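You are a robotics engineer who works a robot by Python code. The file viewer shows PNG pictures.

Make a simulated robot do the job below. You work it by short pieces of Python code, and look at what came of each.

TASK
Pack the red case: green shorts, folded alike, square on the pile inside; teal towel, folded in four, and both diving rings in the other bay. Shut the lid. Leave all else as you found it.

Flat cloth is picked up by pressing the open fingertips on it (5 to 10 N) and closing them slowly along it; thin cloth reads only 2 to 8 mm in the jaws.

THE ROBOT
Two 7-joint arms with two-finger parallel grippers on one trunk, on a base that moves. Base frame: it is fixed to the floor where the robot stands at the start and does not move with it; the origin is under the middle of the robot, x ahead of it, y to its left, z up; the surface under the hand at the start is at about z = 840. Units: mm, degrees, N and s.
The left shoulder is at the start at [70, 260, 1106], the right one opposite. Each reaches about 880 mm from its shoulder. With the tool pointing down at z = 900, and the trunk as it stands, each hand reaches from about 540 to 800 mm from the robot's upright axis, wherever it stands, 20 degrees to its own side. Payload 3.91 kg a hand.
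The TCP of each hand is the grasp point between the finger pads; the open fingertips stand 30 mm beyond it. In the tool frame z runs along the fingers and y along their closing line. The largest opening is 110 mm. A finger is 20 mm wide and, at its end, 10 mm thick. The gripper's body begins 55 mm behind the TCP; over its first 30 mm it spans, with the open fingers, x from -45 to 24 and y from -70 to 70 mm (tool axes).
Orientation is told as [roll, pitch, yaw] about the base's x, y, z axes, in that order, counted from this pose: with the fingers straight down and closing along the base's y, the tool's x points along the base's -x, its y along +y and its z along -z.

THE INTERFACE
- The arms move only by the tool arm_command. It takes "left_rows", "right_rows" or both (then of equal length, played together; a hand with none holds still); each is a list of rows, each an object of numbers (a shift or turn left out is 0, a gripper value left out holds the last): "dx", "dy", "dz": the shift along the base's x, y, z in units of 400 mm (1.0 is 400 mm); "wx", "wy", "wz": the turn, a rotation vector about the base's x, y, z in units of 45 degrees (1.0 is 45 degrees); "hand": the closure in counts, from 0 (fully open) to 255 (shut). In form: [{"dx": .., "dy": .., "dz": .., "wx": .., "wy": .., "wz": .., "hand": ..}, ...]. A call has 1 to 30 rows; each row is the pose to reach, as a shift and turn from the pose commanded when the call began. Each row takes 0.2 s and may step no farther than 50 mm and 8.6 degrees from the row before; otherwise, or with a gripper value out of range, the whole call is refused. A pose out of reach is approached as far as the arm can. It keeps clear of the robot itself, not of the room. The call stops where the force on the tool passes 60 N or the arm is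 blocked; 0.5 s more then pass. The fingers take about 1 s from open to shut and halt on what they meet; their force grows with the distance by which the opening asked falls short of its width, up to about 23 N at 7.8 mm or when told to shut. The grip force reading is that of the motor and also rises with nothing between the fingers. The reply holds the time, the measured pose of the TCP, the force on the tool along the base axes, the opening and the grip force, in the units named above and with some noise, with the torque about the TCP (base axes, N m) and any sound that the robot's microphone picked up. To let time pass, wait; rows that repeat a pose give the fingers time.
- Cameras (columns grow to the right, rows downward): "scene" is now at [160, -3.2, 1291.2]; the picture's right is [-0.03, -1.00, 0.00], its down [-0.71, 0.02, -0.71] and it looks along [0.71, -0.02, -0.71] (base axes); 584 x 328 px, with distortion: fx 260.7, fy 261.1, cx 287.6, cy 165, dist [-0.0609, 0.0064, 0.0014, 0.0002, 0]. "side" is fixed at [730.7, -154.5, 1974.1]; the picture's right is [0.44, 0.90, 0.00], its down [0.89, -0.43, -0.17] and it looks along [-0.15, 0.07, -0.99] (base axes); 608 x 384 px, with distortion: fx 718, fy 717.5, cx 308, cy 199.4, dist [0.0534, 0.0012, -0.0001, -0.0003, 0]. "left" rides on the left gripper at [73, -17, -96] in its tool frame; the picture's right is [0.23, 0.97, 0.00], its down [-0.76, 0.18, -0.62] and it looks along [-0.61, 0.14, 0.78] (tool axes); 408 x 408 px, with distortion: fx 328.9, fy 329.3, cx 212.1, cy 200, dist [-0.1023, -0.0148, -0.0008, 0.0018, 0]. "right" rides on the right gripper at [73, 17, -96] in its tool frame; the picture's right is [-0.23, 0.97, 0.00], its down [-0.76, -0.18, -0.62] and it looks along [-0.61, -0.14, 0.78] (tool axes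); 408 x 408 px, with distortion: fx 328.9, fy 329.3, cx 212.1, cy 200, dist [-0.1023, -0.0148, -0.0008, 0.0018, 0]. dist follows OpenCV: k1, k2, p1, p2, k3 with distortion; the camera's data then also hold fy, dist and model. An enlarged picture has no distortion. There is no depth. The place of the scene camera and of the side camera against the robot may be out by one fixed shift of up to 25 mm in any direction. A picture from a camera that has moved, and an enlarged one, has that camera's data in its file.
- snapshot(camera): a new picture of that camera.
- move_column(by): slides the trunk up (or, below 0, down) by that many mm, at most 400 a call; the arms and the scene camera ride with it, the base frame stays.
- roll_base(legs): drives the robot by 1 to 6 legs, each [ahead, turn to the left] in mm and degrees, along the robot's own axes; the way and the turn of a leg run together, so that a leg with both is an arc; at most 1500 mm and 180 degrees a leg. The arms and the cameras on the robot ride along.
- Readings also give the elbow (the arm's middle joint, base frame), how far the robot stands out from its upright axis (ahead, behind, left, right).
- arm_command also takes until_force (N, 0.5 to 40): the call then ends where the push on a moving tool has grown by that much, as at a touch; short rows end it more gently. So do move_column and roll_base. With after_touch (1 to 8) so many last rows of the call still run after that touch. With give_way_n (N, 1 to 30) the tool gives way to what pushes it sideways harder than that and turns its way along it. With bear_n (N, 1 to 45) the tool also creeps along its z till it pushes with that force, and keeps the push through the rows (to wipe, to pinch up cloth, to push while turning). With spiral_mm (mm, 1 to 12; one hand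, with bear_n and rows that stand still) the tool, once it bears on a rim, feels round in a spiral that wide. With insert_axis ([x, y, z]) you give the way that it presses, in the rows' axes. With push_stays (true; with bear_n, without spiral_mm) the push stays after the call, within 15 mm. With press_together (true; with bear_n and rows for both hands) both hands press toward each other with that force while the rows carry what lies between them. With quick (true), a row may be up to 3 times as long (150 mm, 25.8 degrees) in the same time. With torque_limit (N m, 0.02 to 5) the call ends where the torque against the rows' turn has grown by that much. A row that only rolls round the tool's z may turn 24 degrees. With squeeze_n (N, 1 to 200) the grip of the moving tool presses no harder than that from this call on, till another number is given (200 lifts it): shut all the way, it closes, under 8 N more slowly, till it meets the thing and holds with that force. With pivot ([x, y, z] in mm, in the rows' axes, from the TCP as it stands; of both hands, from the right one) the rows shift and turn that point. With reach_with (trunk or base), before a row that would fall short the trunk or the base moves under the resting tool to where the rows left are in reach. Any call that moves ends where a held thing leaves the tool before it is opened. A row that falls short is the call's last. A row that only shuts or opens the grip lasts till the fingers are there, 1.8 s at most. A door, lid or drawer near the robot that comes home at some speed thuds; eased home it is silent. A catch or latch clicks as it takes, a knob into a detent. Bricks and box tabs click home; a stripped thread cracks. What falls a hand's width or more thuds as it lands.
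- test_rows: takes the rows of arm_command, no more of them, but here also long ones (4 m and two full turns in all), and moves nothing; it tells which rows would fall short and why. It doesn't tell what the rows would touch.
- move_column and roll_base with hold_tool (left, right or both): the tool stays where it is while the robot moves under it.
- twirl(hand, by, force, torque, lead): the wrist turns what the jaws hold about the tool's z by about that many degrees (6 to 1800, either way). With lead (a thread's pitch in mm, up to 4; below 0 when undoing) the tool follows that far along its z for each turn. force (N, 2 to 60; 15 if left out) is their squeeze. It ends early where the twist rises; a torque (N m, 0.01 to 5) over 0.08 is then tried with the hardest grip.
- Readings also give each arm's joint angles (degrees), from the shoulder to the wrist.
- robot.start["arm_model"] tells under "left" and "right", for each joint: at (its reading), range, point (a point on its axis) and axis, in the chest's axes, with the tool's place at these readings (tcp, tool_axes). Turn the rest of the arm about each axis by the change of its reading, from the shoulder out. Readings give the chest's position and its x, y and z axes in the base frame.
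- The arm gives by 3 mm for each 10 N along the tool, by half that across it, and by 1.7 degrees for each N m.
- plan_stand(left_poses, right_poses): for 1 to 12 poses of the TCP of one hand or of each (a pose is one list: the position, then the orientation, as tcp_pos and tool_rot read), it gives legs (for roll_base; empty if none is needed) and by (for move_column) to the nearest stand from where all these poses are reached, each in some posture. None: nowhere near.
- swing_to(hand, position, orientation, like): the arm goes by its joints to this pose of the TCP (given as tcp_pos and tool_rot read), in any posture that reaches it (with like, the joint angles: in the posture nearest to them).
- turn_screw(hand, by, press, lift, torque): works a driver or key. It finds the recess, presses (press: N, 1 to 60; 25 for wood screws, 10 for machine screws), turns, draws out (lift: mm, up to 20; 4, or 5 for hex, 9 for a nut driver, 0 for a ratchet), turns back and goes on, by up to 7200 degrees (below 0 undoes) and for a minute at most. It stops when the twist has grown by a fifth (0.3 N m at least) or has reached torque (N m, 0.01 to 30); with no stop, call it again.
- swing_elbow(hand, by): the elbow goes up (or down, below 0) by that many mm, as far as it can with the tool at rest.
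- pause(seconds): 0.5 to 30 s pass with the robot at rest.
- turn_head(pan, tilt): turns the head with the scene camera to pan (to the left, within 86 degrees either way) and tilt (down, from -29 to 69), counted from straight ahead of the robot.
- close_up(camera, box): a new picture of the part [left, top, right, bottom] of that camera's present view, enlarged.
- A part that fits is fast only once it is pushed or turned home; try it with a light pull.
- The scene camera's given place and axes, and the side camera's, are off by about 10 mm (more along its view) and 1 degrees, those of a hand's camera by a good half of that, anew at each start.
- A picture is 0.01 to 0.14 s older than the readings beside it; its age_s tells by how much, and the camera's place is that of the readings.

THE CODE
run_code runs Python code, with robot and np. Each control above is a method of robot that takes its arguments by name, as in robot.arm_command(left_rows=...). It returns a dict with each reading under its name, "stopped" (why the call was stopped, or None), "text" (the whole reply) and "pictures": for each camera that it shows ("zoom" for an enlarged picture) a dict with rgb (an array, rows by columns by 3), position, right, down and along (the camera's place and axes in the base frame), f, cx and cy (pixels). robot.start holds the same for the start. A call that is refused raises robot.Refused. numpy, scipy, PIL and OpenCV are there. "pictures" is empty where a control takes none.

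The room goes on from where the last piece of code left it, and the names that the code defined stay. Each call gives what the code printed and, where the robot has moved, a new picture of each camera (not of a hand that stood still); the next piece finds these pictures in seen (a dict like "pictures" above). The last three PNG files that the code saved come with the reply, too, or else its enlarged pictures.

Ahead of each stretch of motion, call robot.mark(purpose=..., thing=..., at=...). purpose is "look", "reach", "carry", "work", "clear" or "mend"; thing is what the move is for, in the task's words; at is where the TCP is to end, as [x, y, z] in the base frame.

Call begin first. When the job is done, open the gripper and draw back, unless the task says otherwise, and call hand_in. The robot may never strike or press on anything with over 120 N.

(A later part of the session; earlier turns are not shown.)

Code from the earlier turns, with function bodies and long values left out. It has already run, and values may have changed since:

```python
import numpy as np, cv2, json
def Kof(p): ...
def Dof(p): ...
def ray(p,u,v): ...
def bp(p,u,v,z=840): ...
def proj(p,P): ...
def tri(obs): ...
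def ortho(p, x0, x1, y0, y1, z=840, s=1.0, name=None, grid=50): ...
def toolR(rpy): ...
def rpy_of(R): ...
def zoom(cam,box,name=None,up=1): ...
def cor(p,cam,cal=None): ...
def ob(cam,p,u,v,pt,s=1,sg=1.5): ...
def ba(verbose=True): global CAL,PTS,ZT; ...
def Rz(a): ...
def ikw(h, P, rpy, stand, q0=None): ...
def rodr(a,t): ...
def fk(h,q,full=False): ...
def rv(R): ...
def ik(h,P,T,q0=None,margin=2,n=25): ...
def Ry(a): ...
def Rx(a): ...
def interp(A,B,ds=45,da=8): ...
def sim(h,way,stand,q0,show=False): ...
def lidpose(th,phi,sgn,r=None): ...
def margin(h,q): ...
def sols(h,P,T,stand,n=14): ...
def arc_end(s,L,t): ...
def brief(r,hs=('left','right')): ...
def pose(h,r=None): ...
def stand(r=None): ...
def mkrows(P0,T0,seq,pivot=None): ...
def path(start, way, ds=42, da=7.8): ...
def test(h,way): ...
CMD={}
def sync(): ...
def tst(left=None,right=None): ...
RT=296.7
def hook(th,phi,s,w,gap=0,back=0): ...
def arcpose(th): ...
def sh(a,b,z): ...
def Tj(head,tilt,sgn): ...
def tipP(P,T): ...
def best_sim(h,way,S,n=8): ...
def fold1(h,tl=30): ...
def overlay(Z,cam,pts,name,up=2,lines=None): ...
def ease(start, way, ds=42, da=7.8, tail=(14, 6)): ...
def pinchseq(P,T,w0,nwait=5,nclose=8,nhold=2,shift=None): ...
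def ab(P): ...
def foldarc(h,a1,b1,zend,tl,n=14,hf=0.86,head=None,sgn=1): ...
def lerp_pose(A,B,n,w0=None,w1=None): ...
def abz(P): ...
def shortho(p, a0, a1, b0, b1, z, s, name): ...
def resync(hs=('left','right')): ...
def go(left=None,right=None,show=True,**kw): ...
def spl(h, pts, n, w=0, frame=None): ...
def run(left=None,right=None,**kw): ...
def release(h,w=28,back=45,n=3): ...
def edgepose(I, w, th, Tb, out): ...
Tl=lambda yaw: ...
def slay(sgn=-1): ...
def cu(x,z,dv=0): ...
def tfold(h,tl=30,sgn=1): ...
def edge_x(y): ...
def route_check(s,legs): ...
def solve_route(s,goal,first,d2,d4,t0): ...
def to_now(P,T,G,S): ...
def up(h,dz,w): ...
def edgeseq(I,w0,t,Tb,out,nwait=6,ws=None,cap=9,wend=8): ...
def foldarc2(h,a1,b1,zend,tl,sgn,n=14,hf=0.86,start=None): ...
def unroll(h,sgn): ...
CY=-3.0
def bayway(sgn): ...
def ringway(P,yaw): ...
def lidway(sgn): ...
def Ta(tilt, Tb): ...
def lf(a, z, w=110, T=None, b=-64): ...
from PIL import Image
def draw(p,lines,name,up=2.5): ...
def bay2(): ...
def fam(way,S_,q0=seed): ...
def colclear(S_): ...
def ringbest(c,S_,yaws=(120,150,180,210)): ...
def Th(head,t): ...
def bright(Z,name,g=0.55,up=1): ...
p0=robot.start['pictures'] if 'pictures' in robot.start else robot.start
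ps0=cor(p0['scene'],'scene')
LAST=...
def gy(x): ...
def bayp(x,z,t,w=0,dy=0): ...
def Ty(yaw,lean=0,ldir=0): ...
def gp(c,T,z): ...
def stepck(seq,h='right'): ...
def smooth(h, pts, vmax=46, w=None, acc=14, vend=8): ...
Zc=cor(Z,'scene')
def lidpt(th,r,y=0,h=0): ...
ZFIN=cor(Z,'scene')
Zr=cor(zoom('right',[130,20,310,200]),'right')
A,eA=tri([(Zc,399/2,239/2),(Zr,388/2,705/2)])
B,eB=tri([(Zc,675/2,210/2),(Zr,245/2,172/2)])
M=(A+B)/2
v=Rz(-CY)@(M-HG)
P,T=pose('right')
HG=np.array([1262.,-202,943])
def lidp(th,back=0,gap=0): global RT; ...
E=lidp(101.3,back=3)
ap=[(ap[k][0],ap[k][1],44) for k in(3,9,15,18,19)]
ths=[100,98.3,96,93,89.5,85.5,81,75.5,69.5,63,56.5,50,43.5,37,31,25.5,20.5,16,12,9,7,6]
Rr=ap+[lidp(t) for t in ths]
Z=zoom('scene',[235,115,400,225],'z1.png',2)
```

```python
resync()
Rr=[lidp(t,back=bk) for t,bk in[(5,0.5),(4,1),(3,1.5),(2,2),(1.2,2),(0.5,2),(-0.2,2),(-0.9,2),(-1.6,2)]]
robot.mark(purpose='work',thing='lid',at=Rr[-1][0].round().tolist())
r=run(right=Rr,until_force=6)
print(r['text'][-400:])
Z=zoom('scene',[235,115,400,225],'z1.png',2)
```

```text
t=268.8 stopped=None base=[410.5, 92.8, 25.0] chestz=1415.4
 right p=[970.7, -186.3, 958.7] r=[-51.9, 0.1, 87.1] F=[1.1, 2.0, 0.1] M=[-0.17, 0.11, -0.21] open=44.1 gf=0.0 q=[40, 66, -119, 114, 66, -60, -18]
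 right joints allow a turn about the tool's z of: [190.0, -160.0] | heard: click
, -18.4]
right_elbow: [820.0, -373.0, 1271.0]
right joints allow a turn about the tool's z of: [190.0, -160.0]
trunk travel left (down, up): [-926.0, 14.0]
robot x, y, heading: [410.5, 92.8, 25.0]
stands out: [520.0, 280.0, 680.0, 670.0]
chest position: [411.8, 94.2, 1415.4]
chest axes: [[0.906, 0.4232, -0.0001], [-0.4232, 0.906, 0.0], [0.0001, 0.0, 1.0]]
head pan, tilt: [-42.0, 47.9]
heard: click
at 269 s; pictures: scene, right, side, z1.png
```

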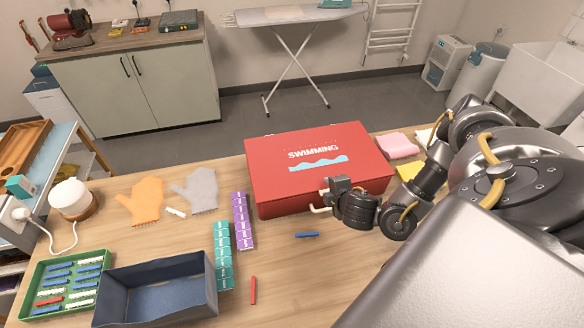

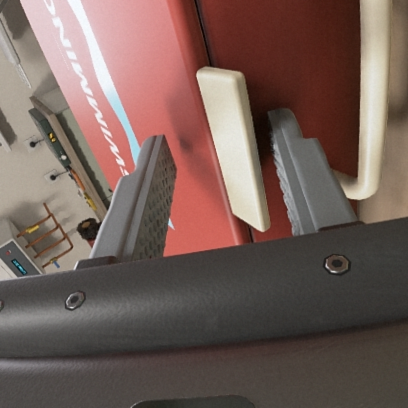

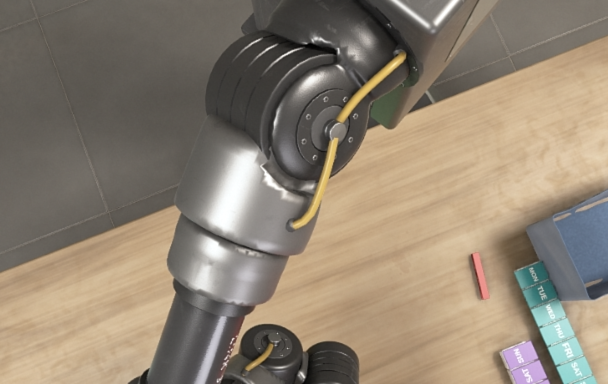

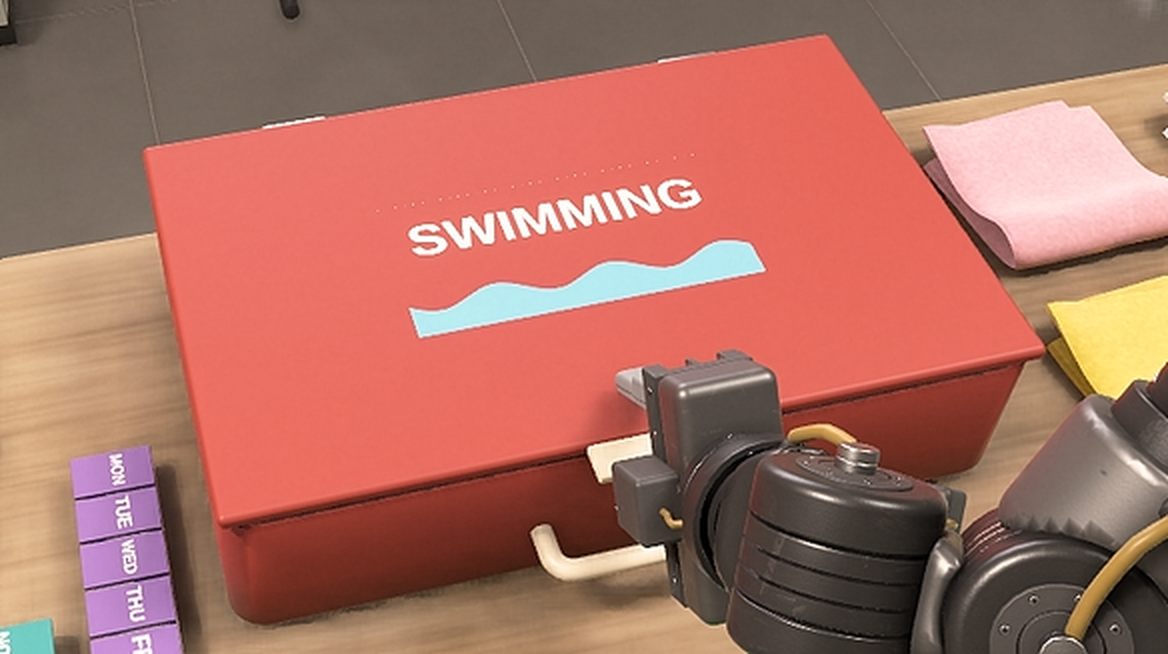

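```python
resync()
P,T=CMD['right'];tp=P+30*T[:,2];ex=Rz(CY)@np.array([1,0,0.]);up=np.array([0,0,1.])
Rr=smooth('right',[(tp-22*ex+11*up,T),(tp-50*ex+34*up,Th(CY,48)),(tp-92*ex+85*up+[0,-15,0],Th(CY,34)),(tp-120*ex+125*up+[0,-35,0],Th(CY,24))],vmax=34,acc=9,w=44)
Rr=[(p,T_,44 if i<4 else min(110,44+20*(i-3))) for i,(p,T_,_) in enumerate(Rr)]
print(stepck(Rr),[w for _,_,w in Rr])
L=[(CMD['left'][0],CMD['left'][1],110)]
robot.mark(purpose='clear',thing='lid',at=Rr[-1][0].round().tolist())
r=run(left=L,right=Rr)
Z=zoom('scene',[235,105,410,235],'z1.png',2)
Image.fromarray(robot.snapshot(camera='scene')['pictures']['scene']['rgb']).resize((1168,656),Image.LANCZOS).save('a_scene.png')
```

```text
([12, 20, 28, 29, 30, 24, 19, 13, 7], np.float64(6.3)) [44, 44, 44, 44, 64, 84, 104, 110, 110]
NOT RUN: right hand would fall short: row 6, 7, 8, 9 (row 6: the arm can't take that pose from this posture; short by 20.0 mm and 4.0 degrees; the last pose is in reach with the trunk moved by -350.0 mm; with reach_with the robot looks for a place from which the rows are in reach)
at 269 s; pictures: scene, side, z1.png, a_scene.png
```

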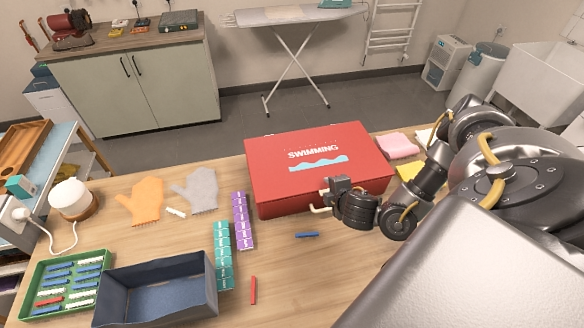

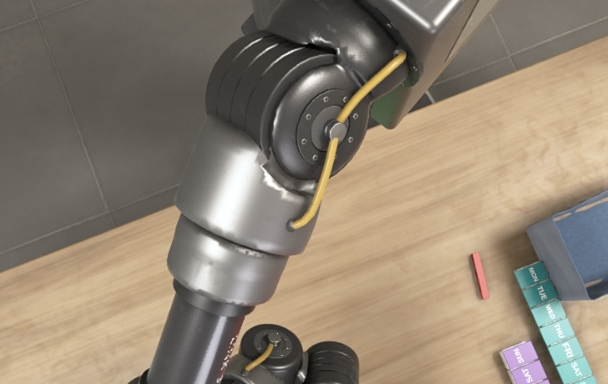

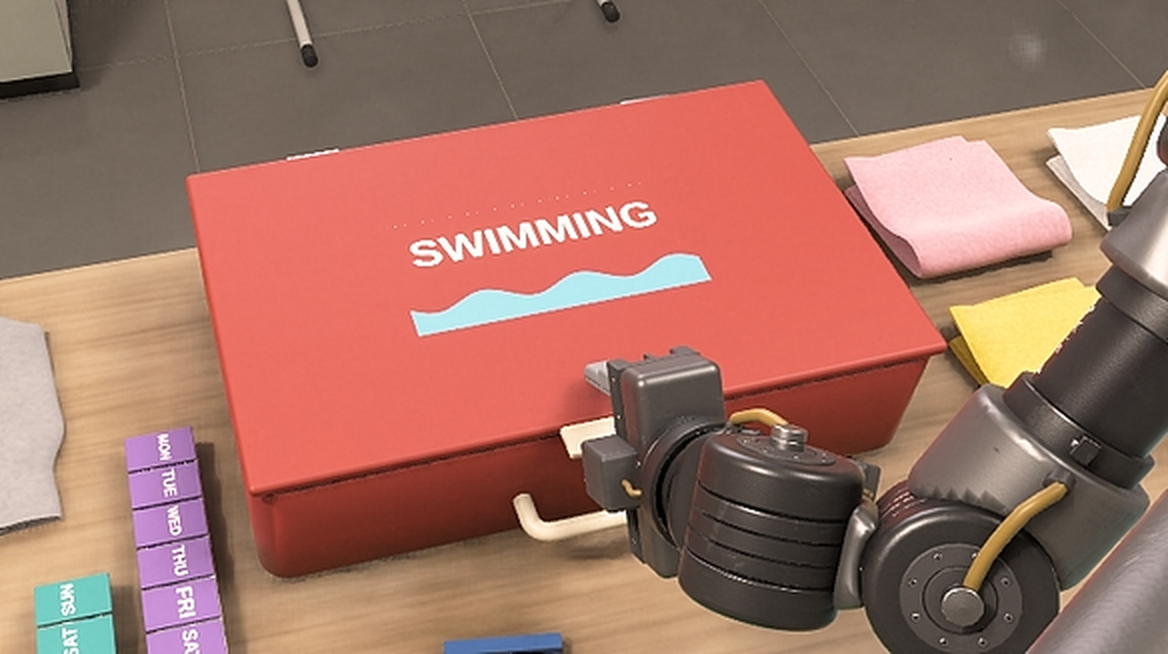

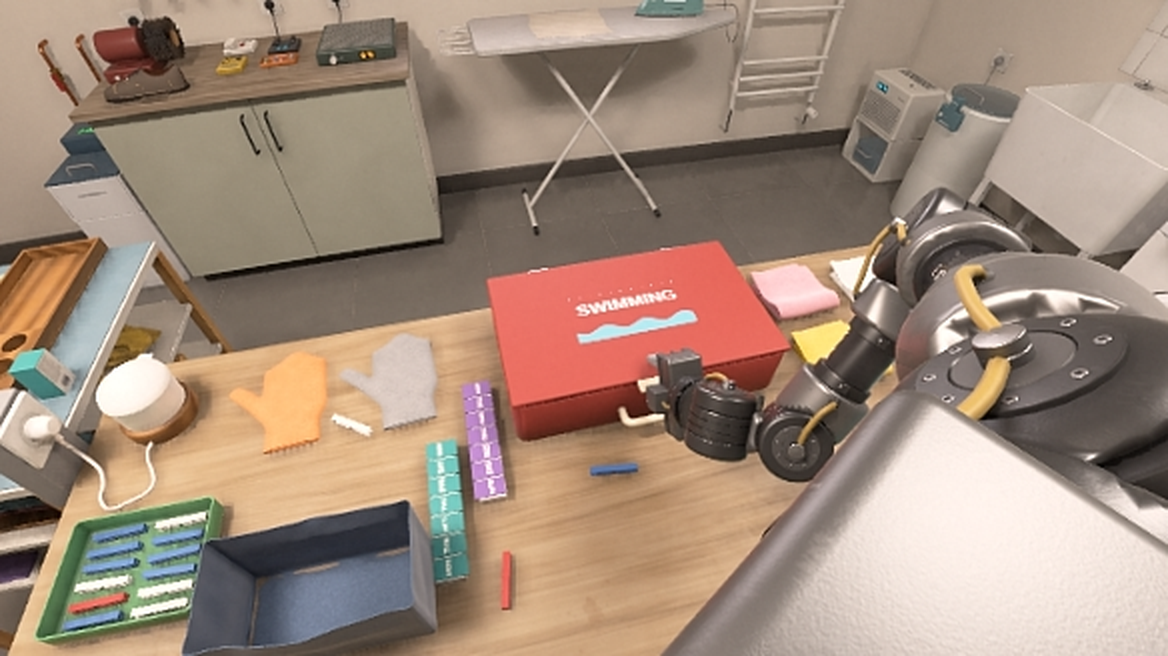

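```python
resync()
P,T=CMD['right'];tp=P+30*T[:,2]
done=False
for dx,dy,dz,hd,t in [(-105,-60,75,10,28),(-100,0,75,15,22),(-100,60,75,20,25),(-100,-120,70,10,30),(-90,0,55,10,25),(-80,0,45,CY,35)]:
    end=tp+np.array([dx,dy,dz])
    Rr=smooth('right',[(tp-22*ex+9*up,T),(tp-48*ex+24*up,Th(CY,47)),(end,Th(hd,t))],vmax=34,acc=9,w=44)
    Rr=[(p,T_,44 if i<4 else min(110,44+25*(i-3))) for i,(p,T_,_) in enumerate(Rr)];Rr[-1]=Rr[-1][:2]+(110,)
    tx=tst(right=Rr);o,q=sim('right',Rr[1::2]+Rr[-1:],stand(),LAST['right_joint angles'])
    print((dx,dy,dz,hd,t),tx[:60],min(m for e,m in o),stepck(Rr))
    if tx.startswith('every') and not done: best=Rr;done=True
if done:
    robot.mark(purpose='clear',thing='lid',at=best[-1][0].round().tolist())
    r=run(left=[(CMD['left'][0],CMD['left'][1],110)],right=best)
    Z=zoom('scene',[235,105,410,235],'z1.png',2)
```

```text
(-105, -60, 75, 10, 28) every row is in reach 9 ([13, 22, 24, 26, 27, 20, 14, 8], np.float64(7.6))
(-100, 0, 75, 15, 22) every row is in reach 7 ([12, 20, 24, 13, 16, 15, 12, 9, 5], np.float64(7.1))
(-100, 60, 75, 20, 25) every row is in reach 4 ([12, 21, 23, 14, 19, 19, 16, 12, 7], np.float64(7.4))
(-100, -120, 70, 10, 30) every row is in reach 12 ([11, 19, 25, 25, 29, 29, 23, 18, 12, 7], np.float64(6.3))
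(-90, 0, 55, 10, 25) every row is in reach 10 ([13, 21, 23, 13, 12, 10, 7, 4], np.float64(7.5))
(-80, 0, 45, -3.0, 35) every row is in reach 10 ([10, 17, 24, 15, 11, 8, 5], np.float64(4.7))
t=270.8 stopped=None base=[410.5, 92.8, 25.0] chestz=1415.2
 left p=[645.9, 586.5, 1240.4] r=[24.2, -0.3, -152.9] F=[0.2, -0.3, -0.3] M=[0.02, -0.02, -0.06] open=109.9 gf=0.0 q=[114, 69, -106, 122, -70, 24, -30]
 right p=[874.3, -250.7, 1041.6] r=[-28.1, -0.2, 99.7] F=[0.8, 1.1, 0.1] M=[-0.13, 0.11, -0.07] open=109.9 gf=0.1 q=[46, 100, -102, 135, -9, -42, 17]
 left joints allow a turn about the tool's z of: [140.0, -200.0] | right joints allow a turn about the tool's z of: [150.0, -190.0]
at 271 s; pictures: scene, right, left, side, z1.png
```

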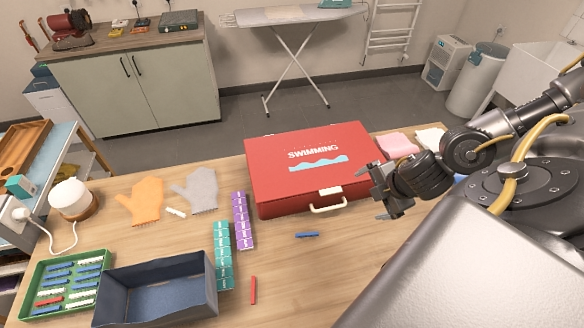

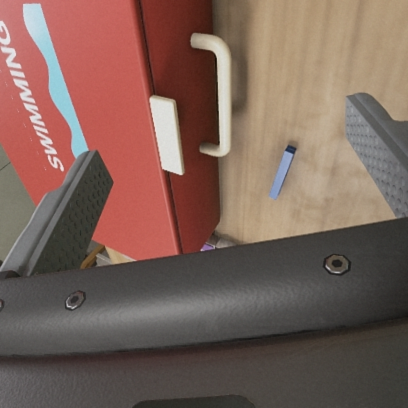

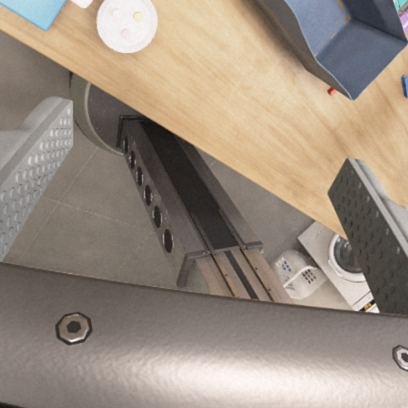

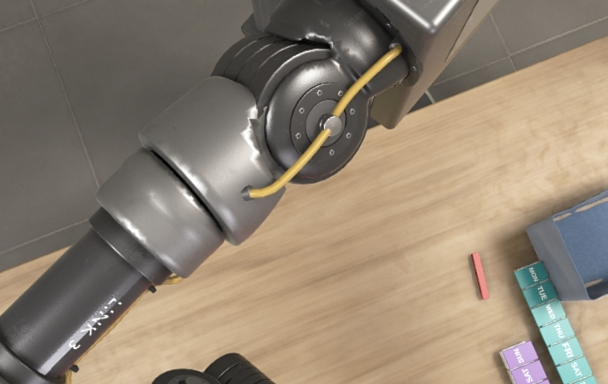

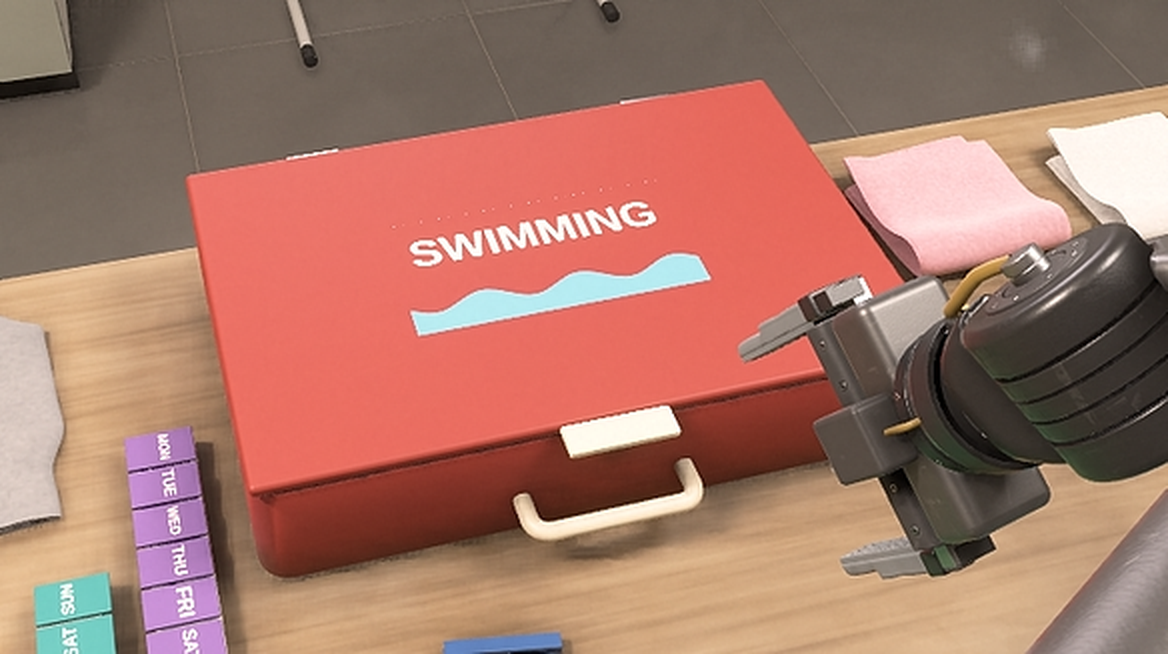

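```python
pn=cor(seen['scene'],'scene')
a=ortho(ps0,700,1320,-780,480,z=850,s=0.9,grid=100);b=ortho(pn,700,1320,-780,480,z=850,s=0.9,grid=100)
Image.fromarray(np.vstack([a,b])).save('cmp.png')
Image.fromarray(np.hstack([p0['side']['rgb'][100:,400:],seen['side']['rgb'][100:,400:]])).resize((1040,710),Image.LANCZOS).save('cmp2.png')
```

```text
at 271 s; pictures: cmp.png, cmp2.png
```

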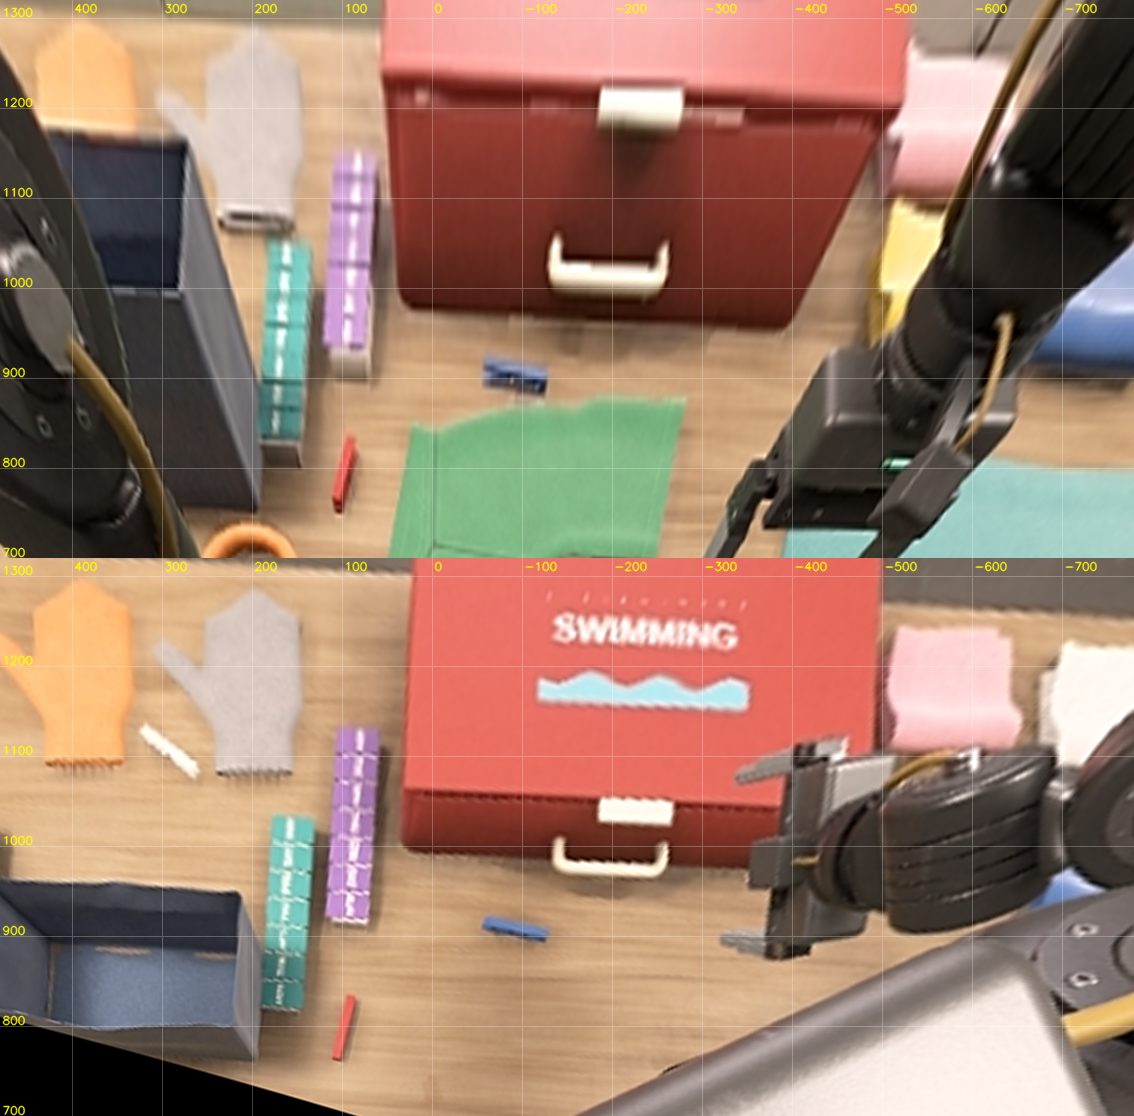

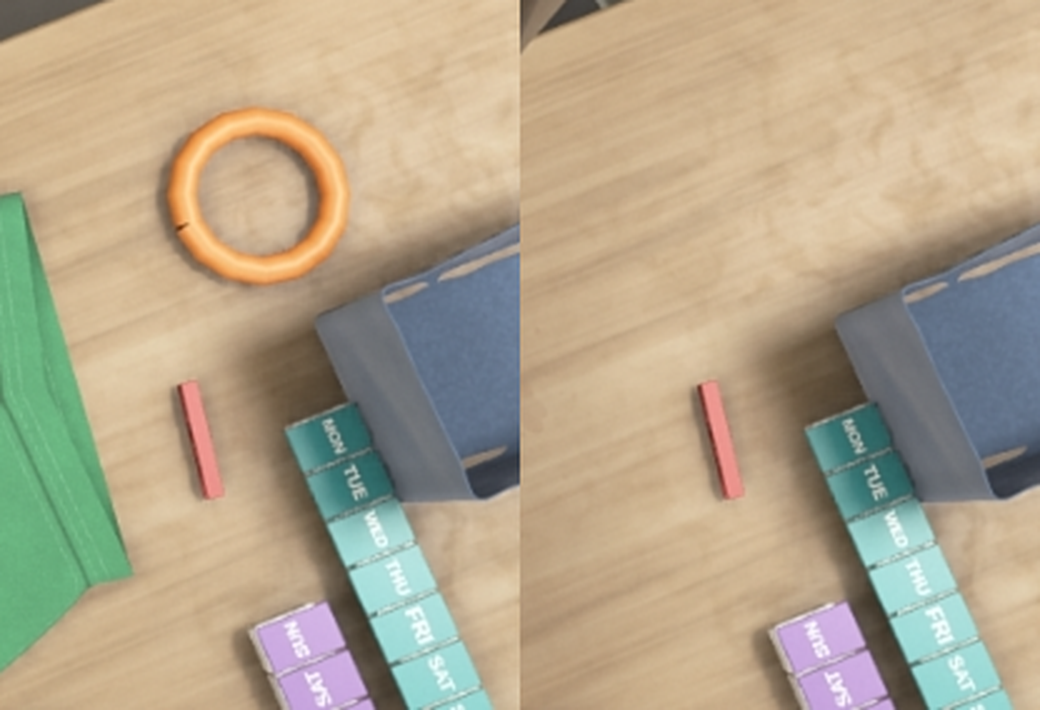

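Request:
hand_in()

```text
Handed in.
```

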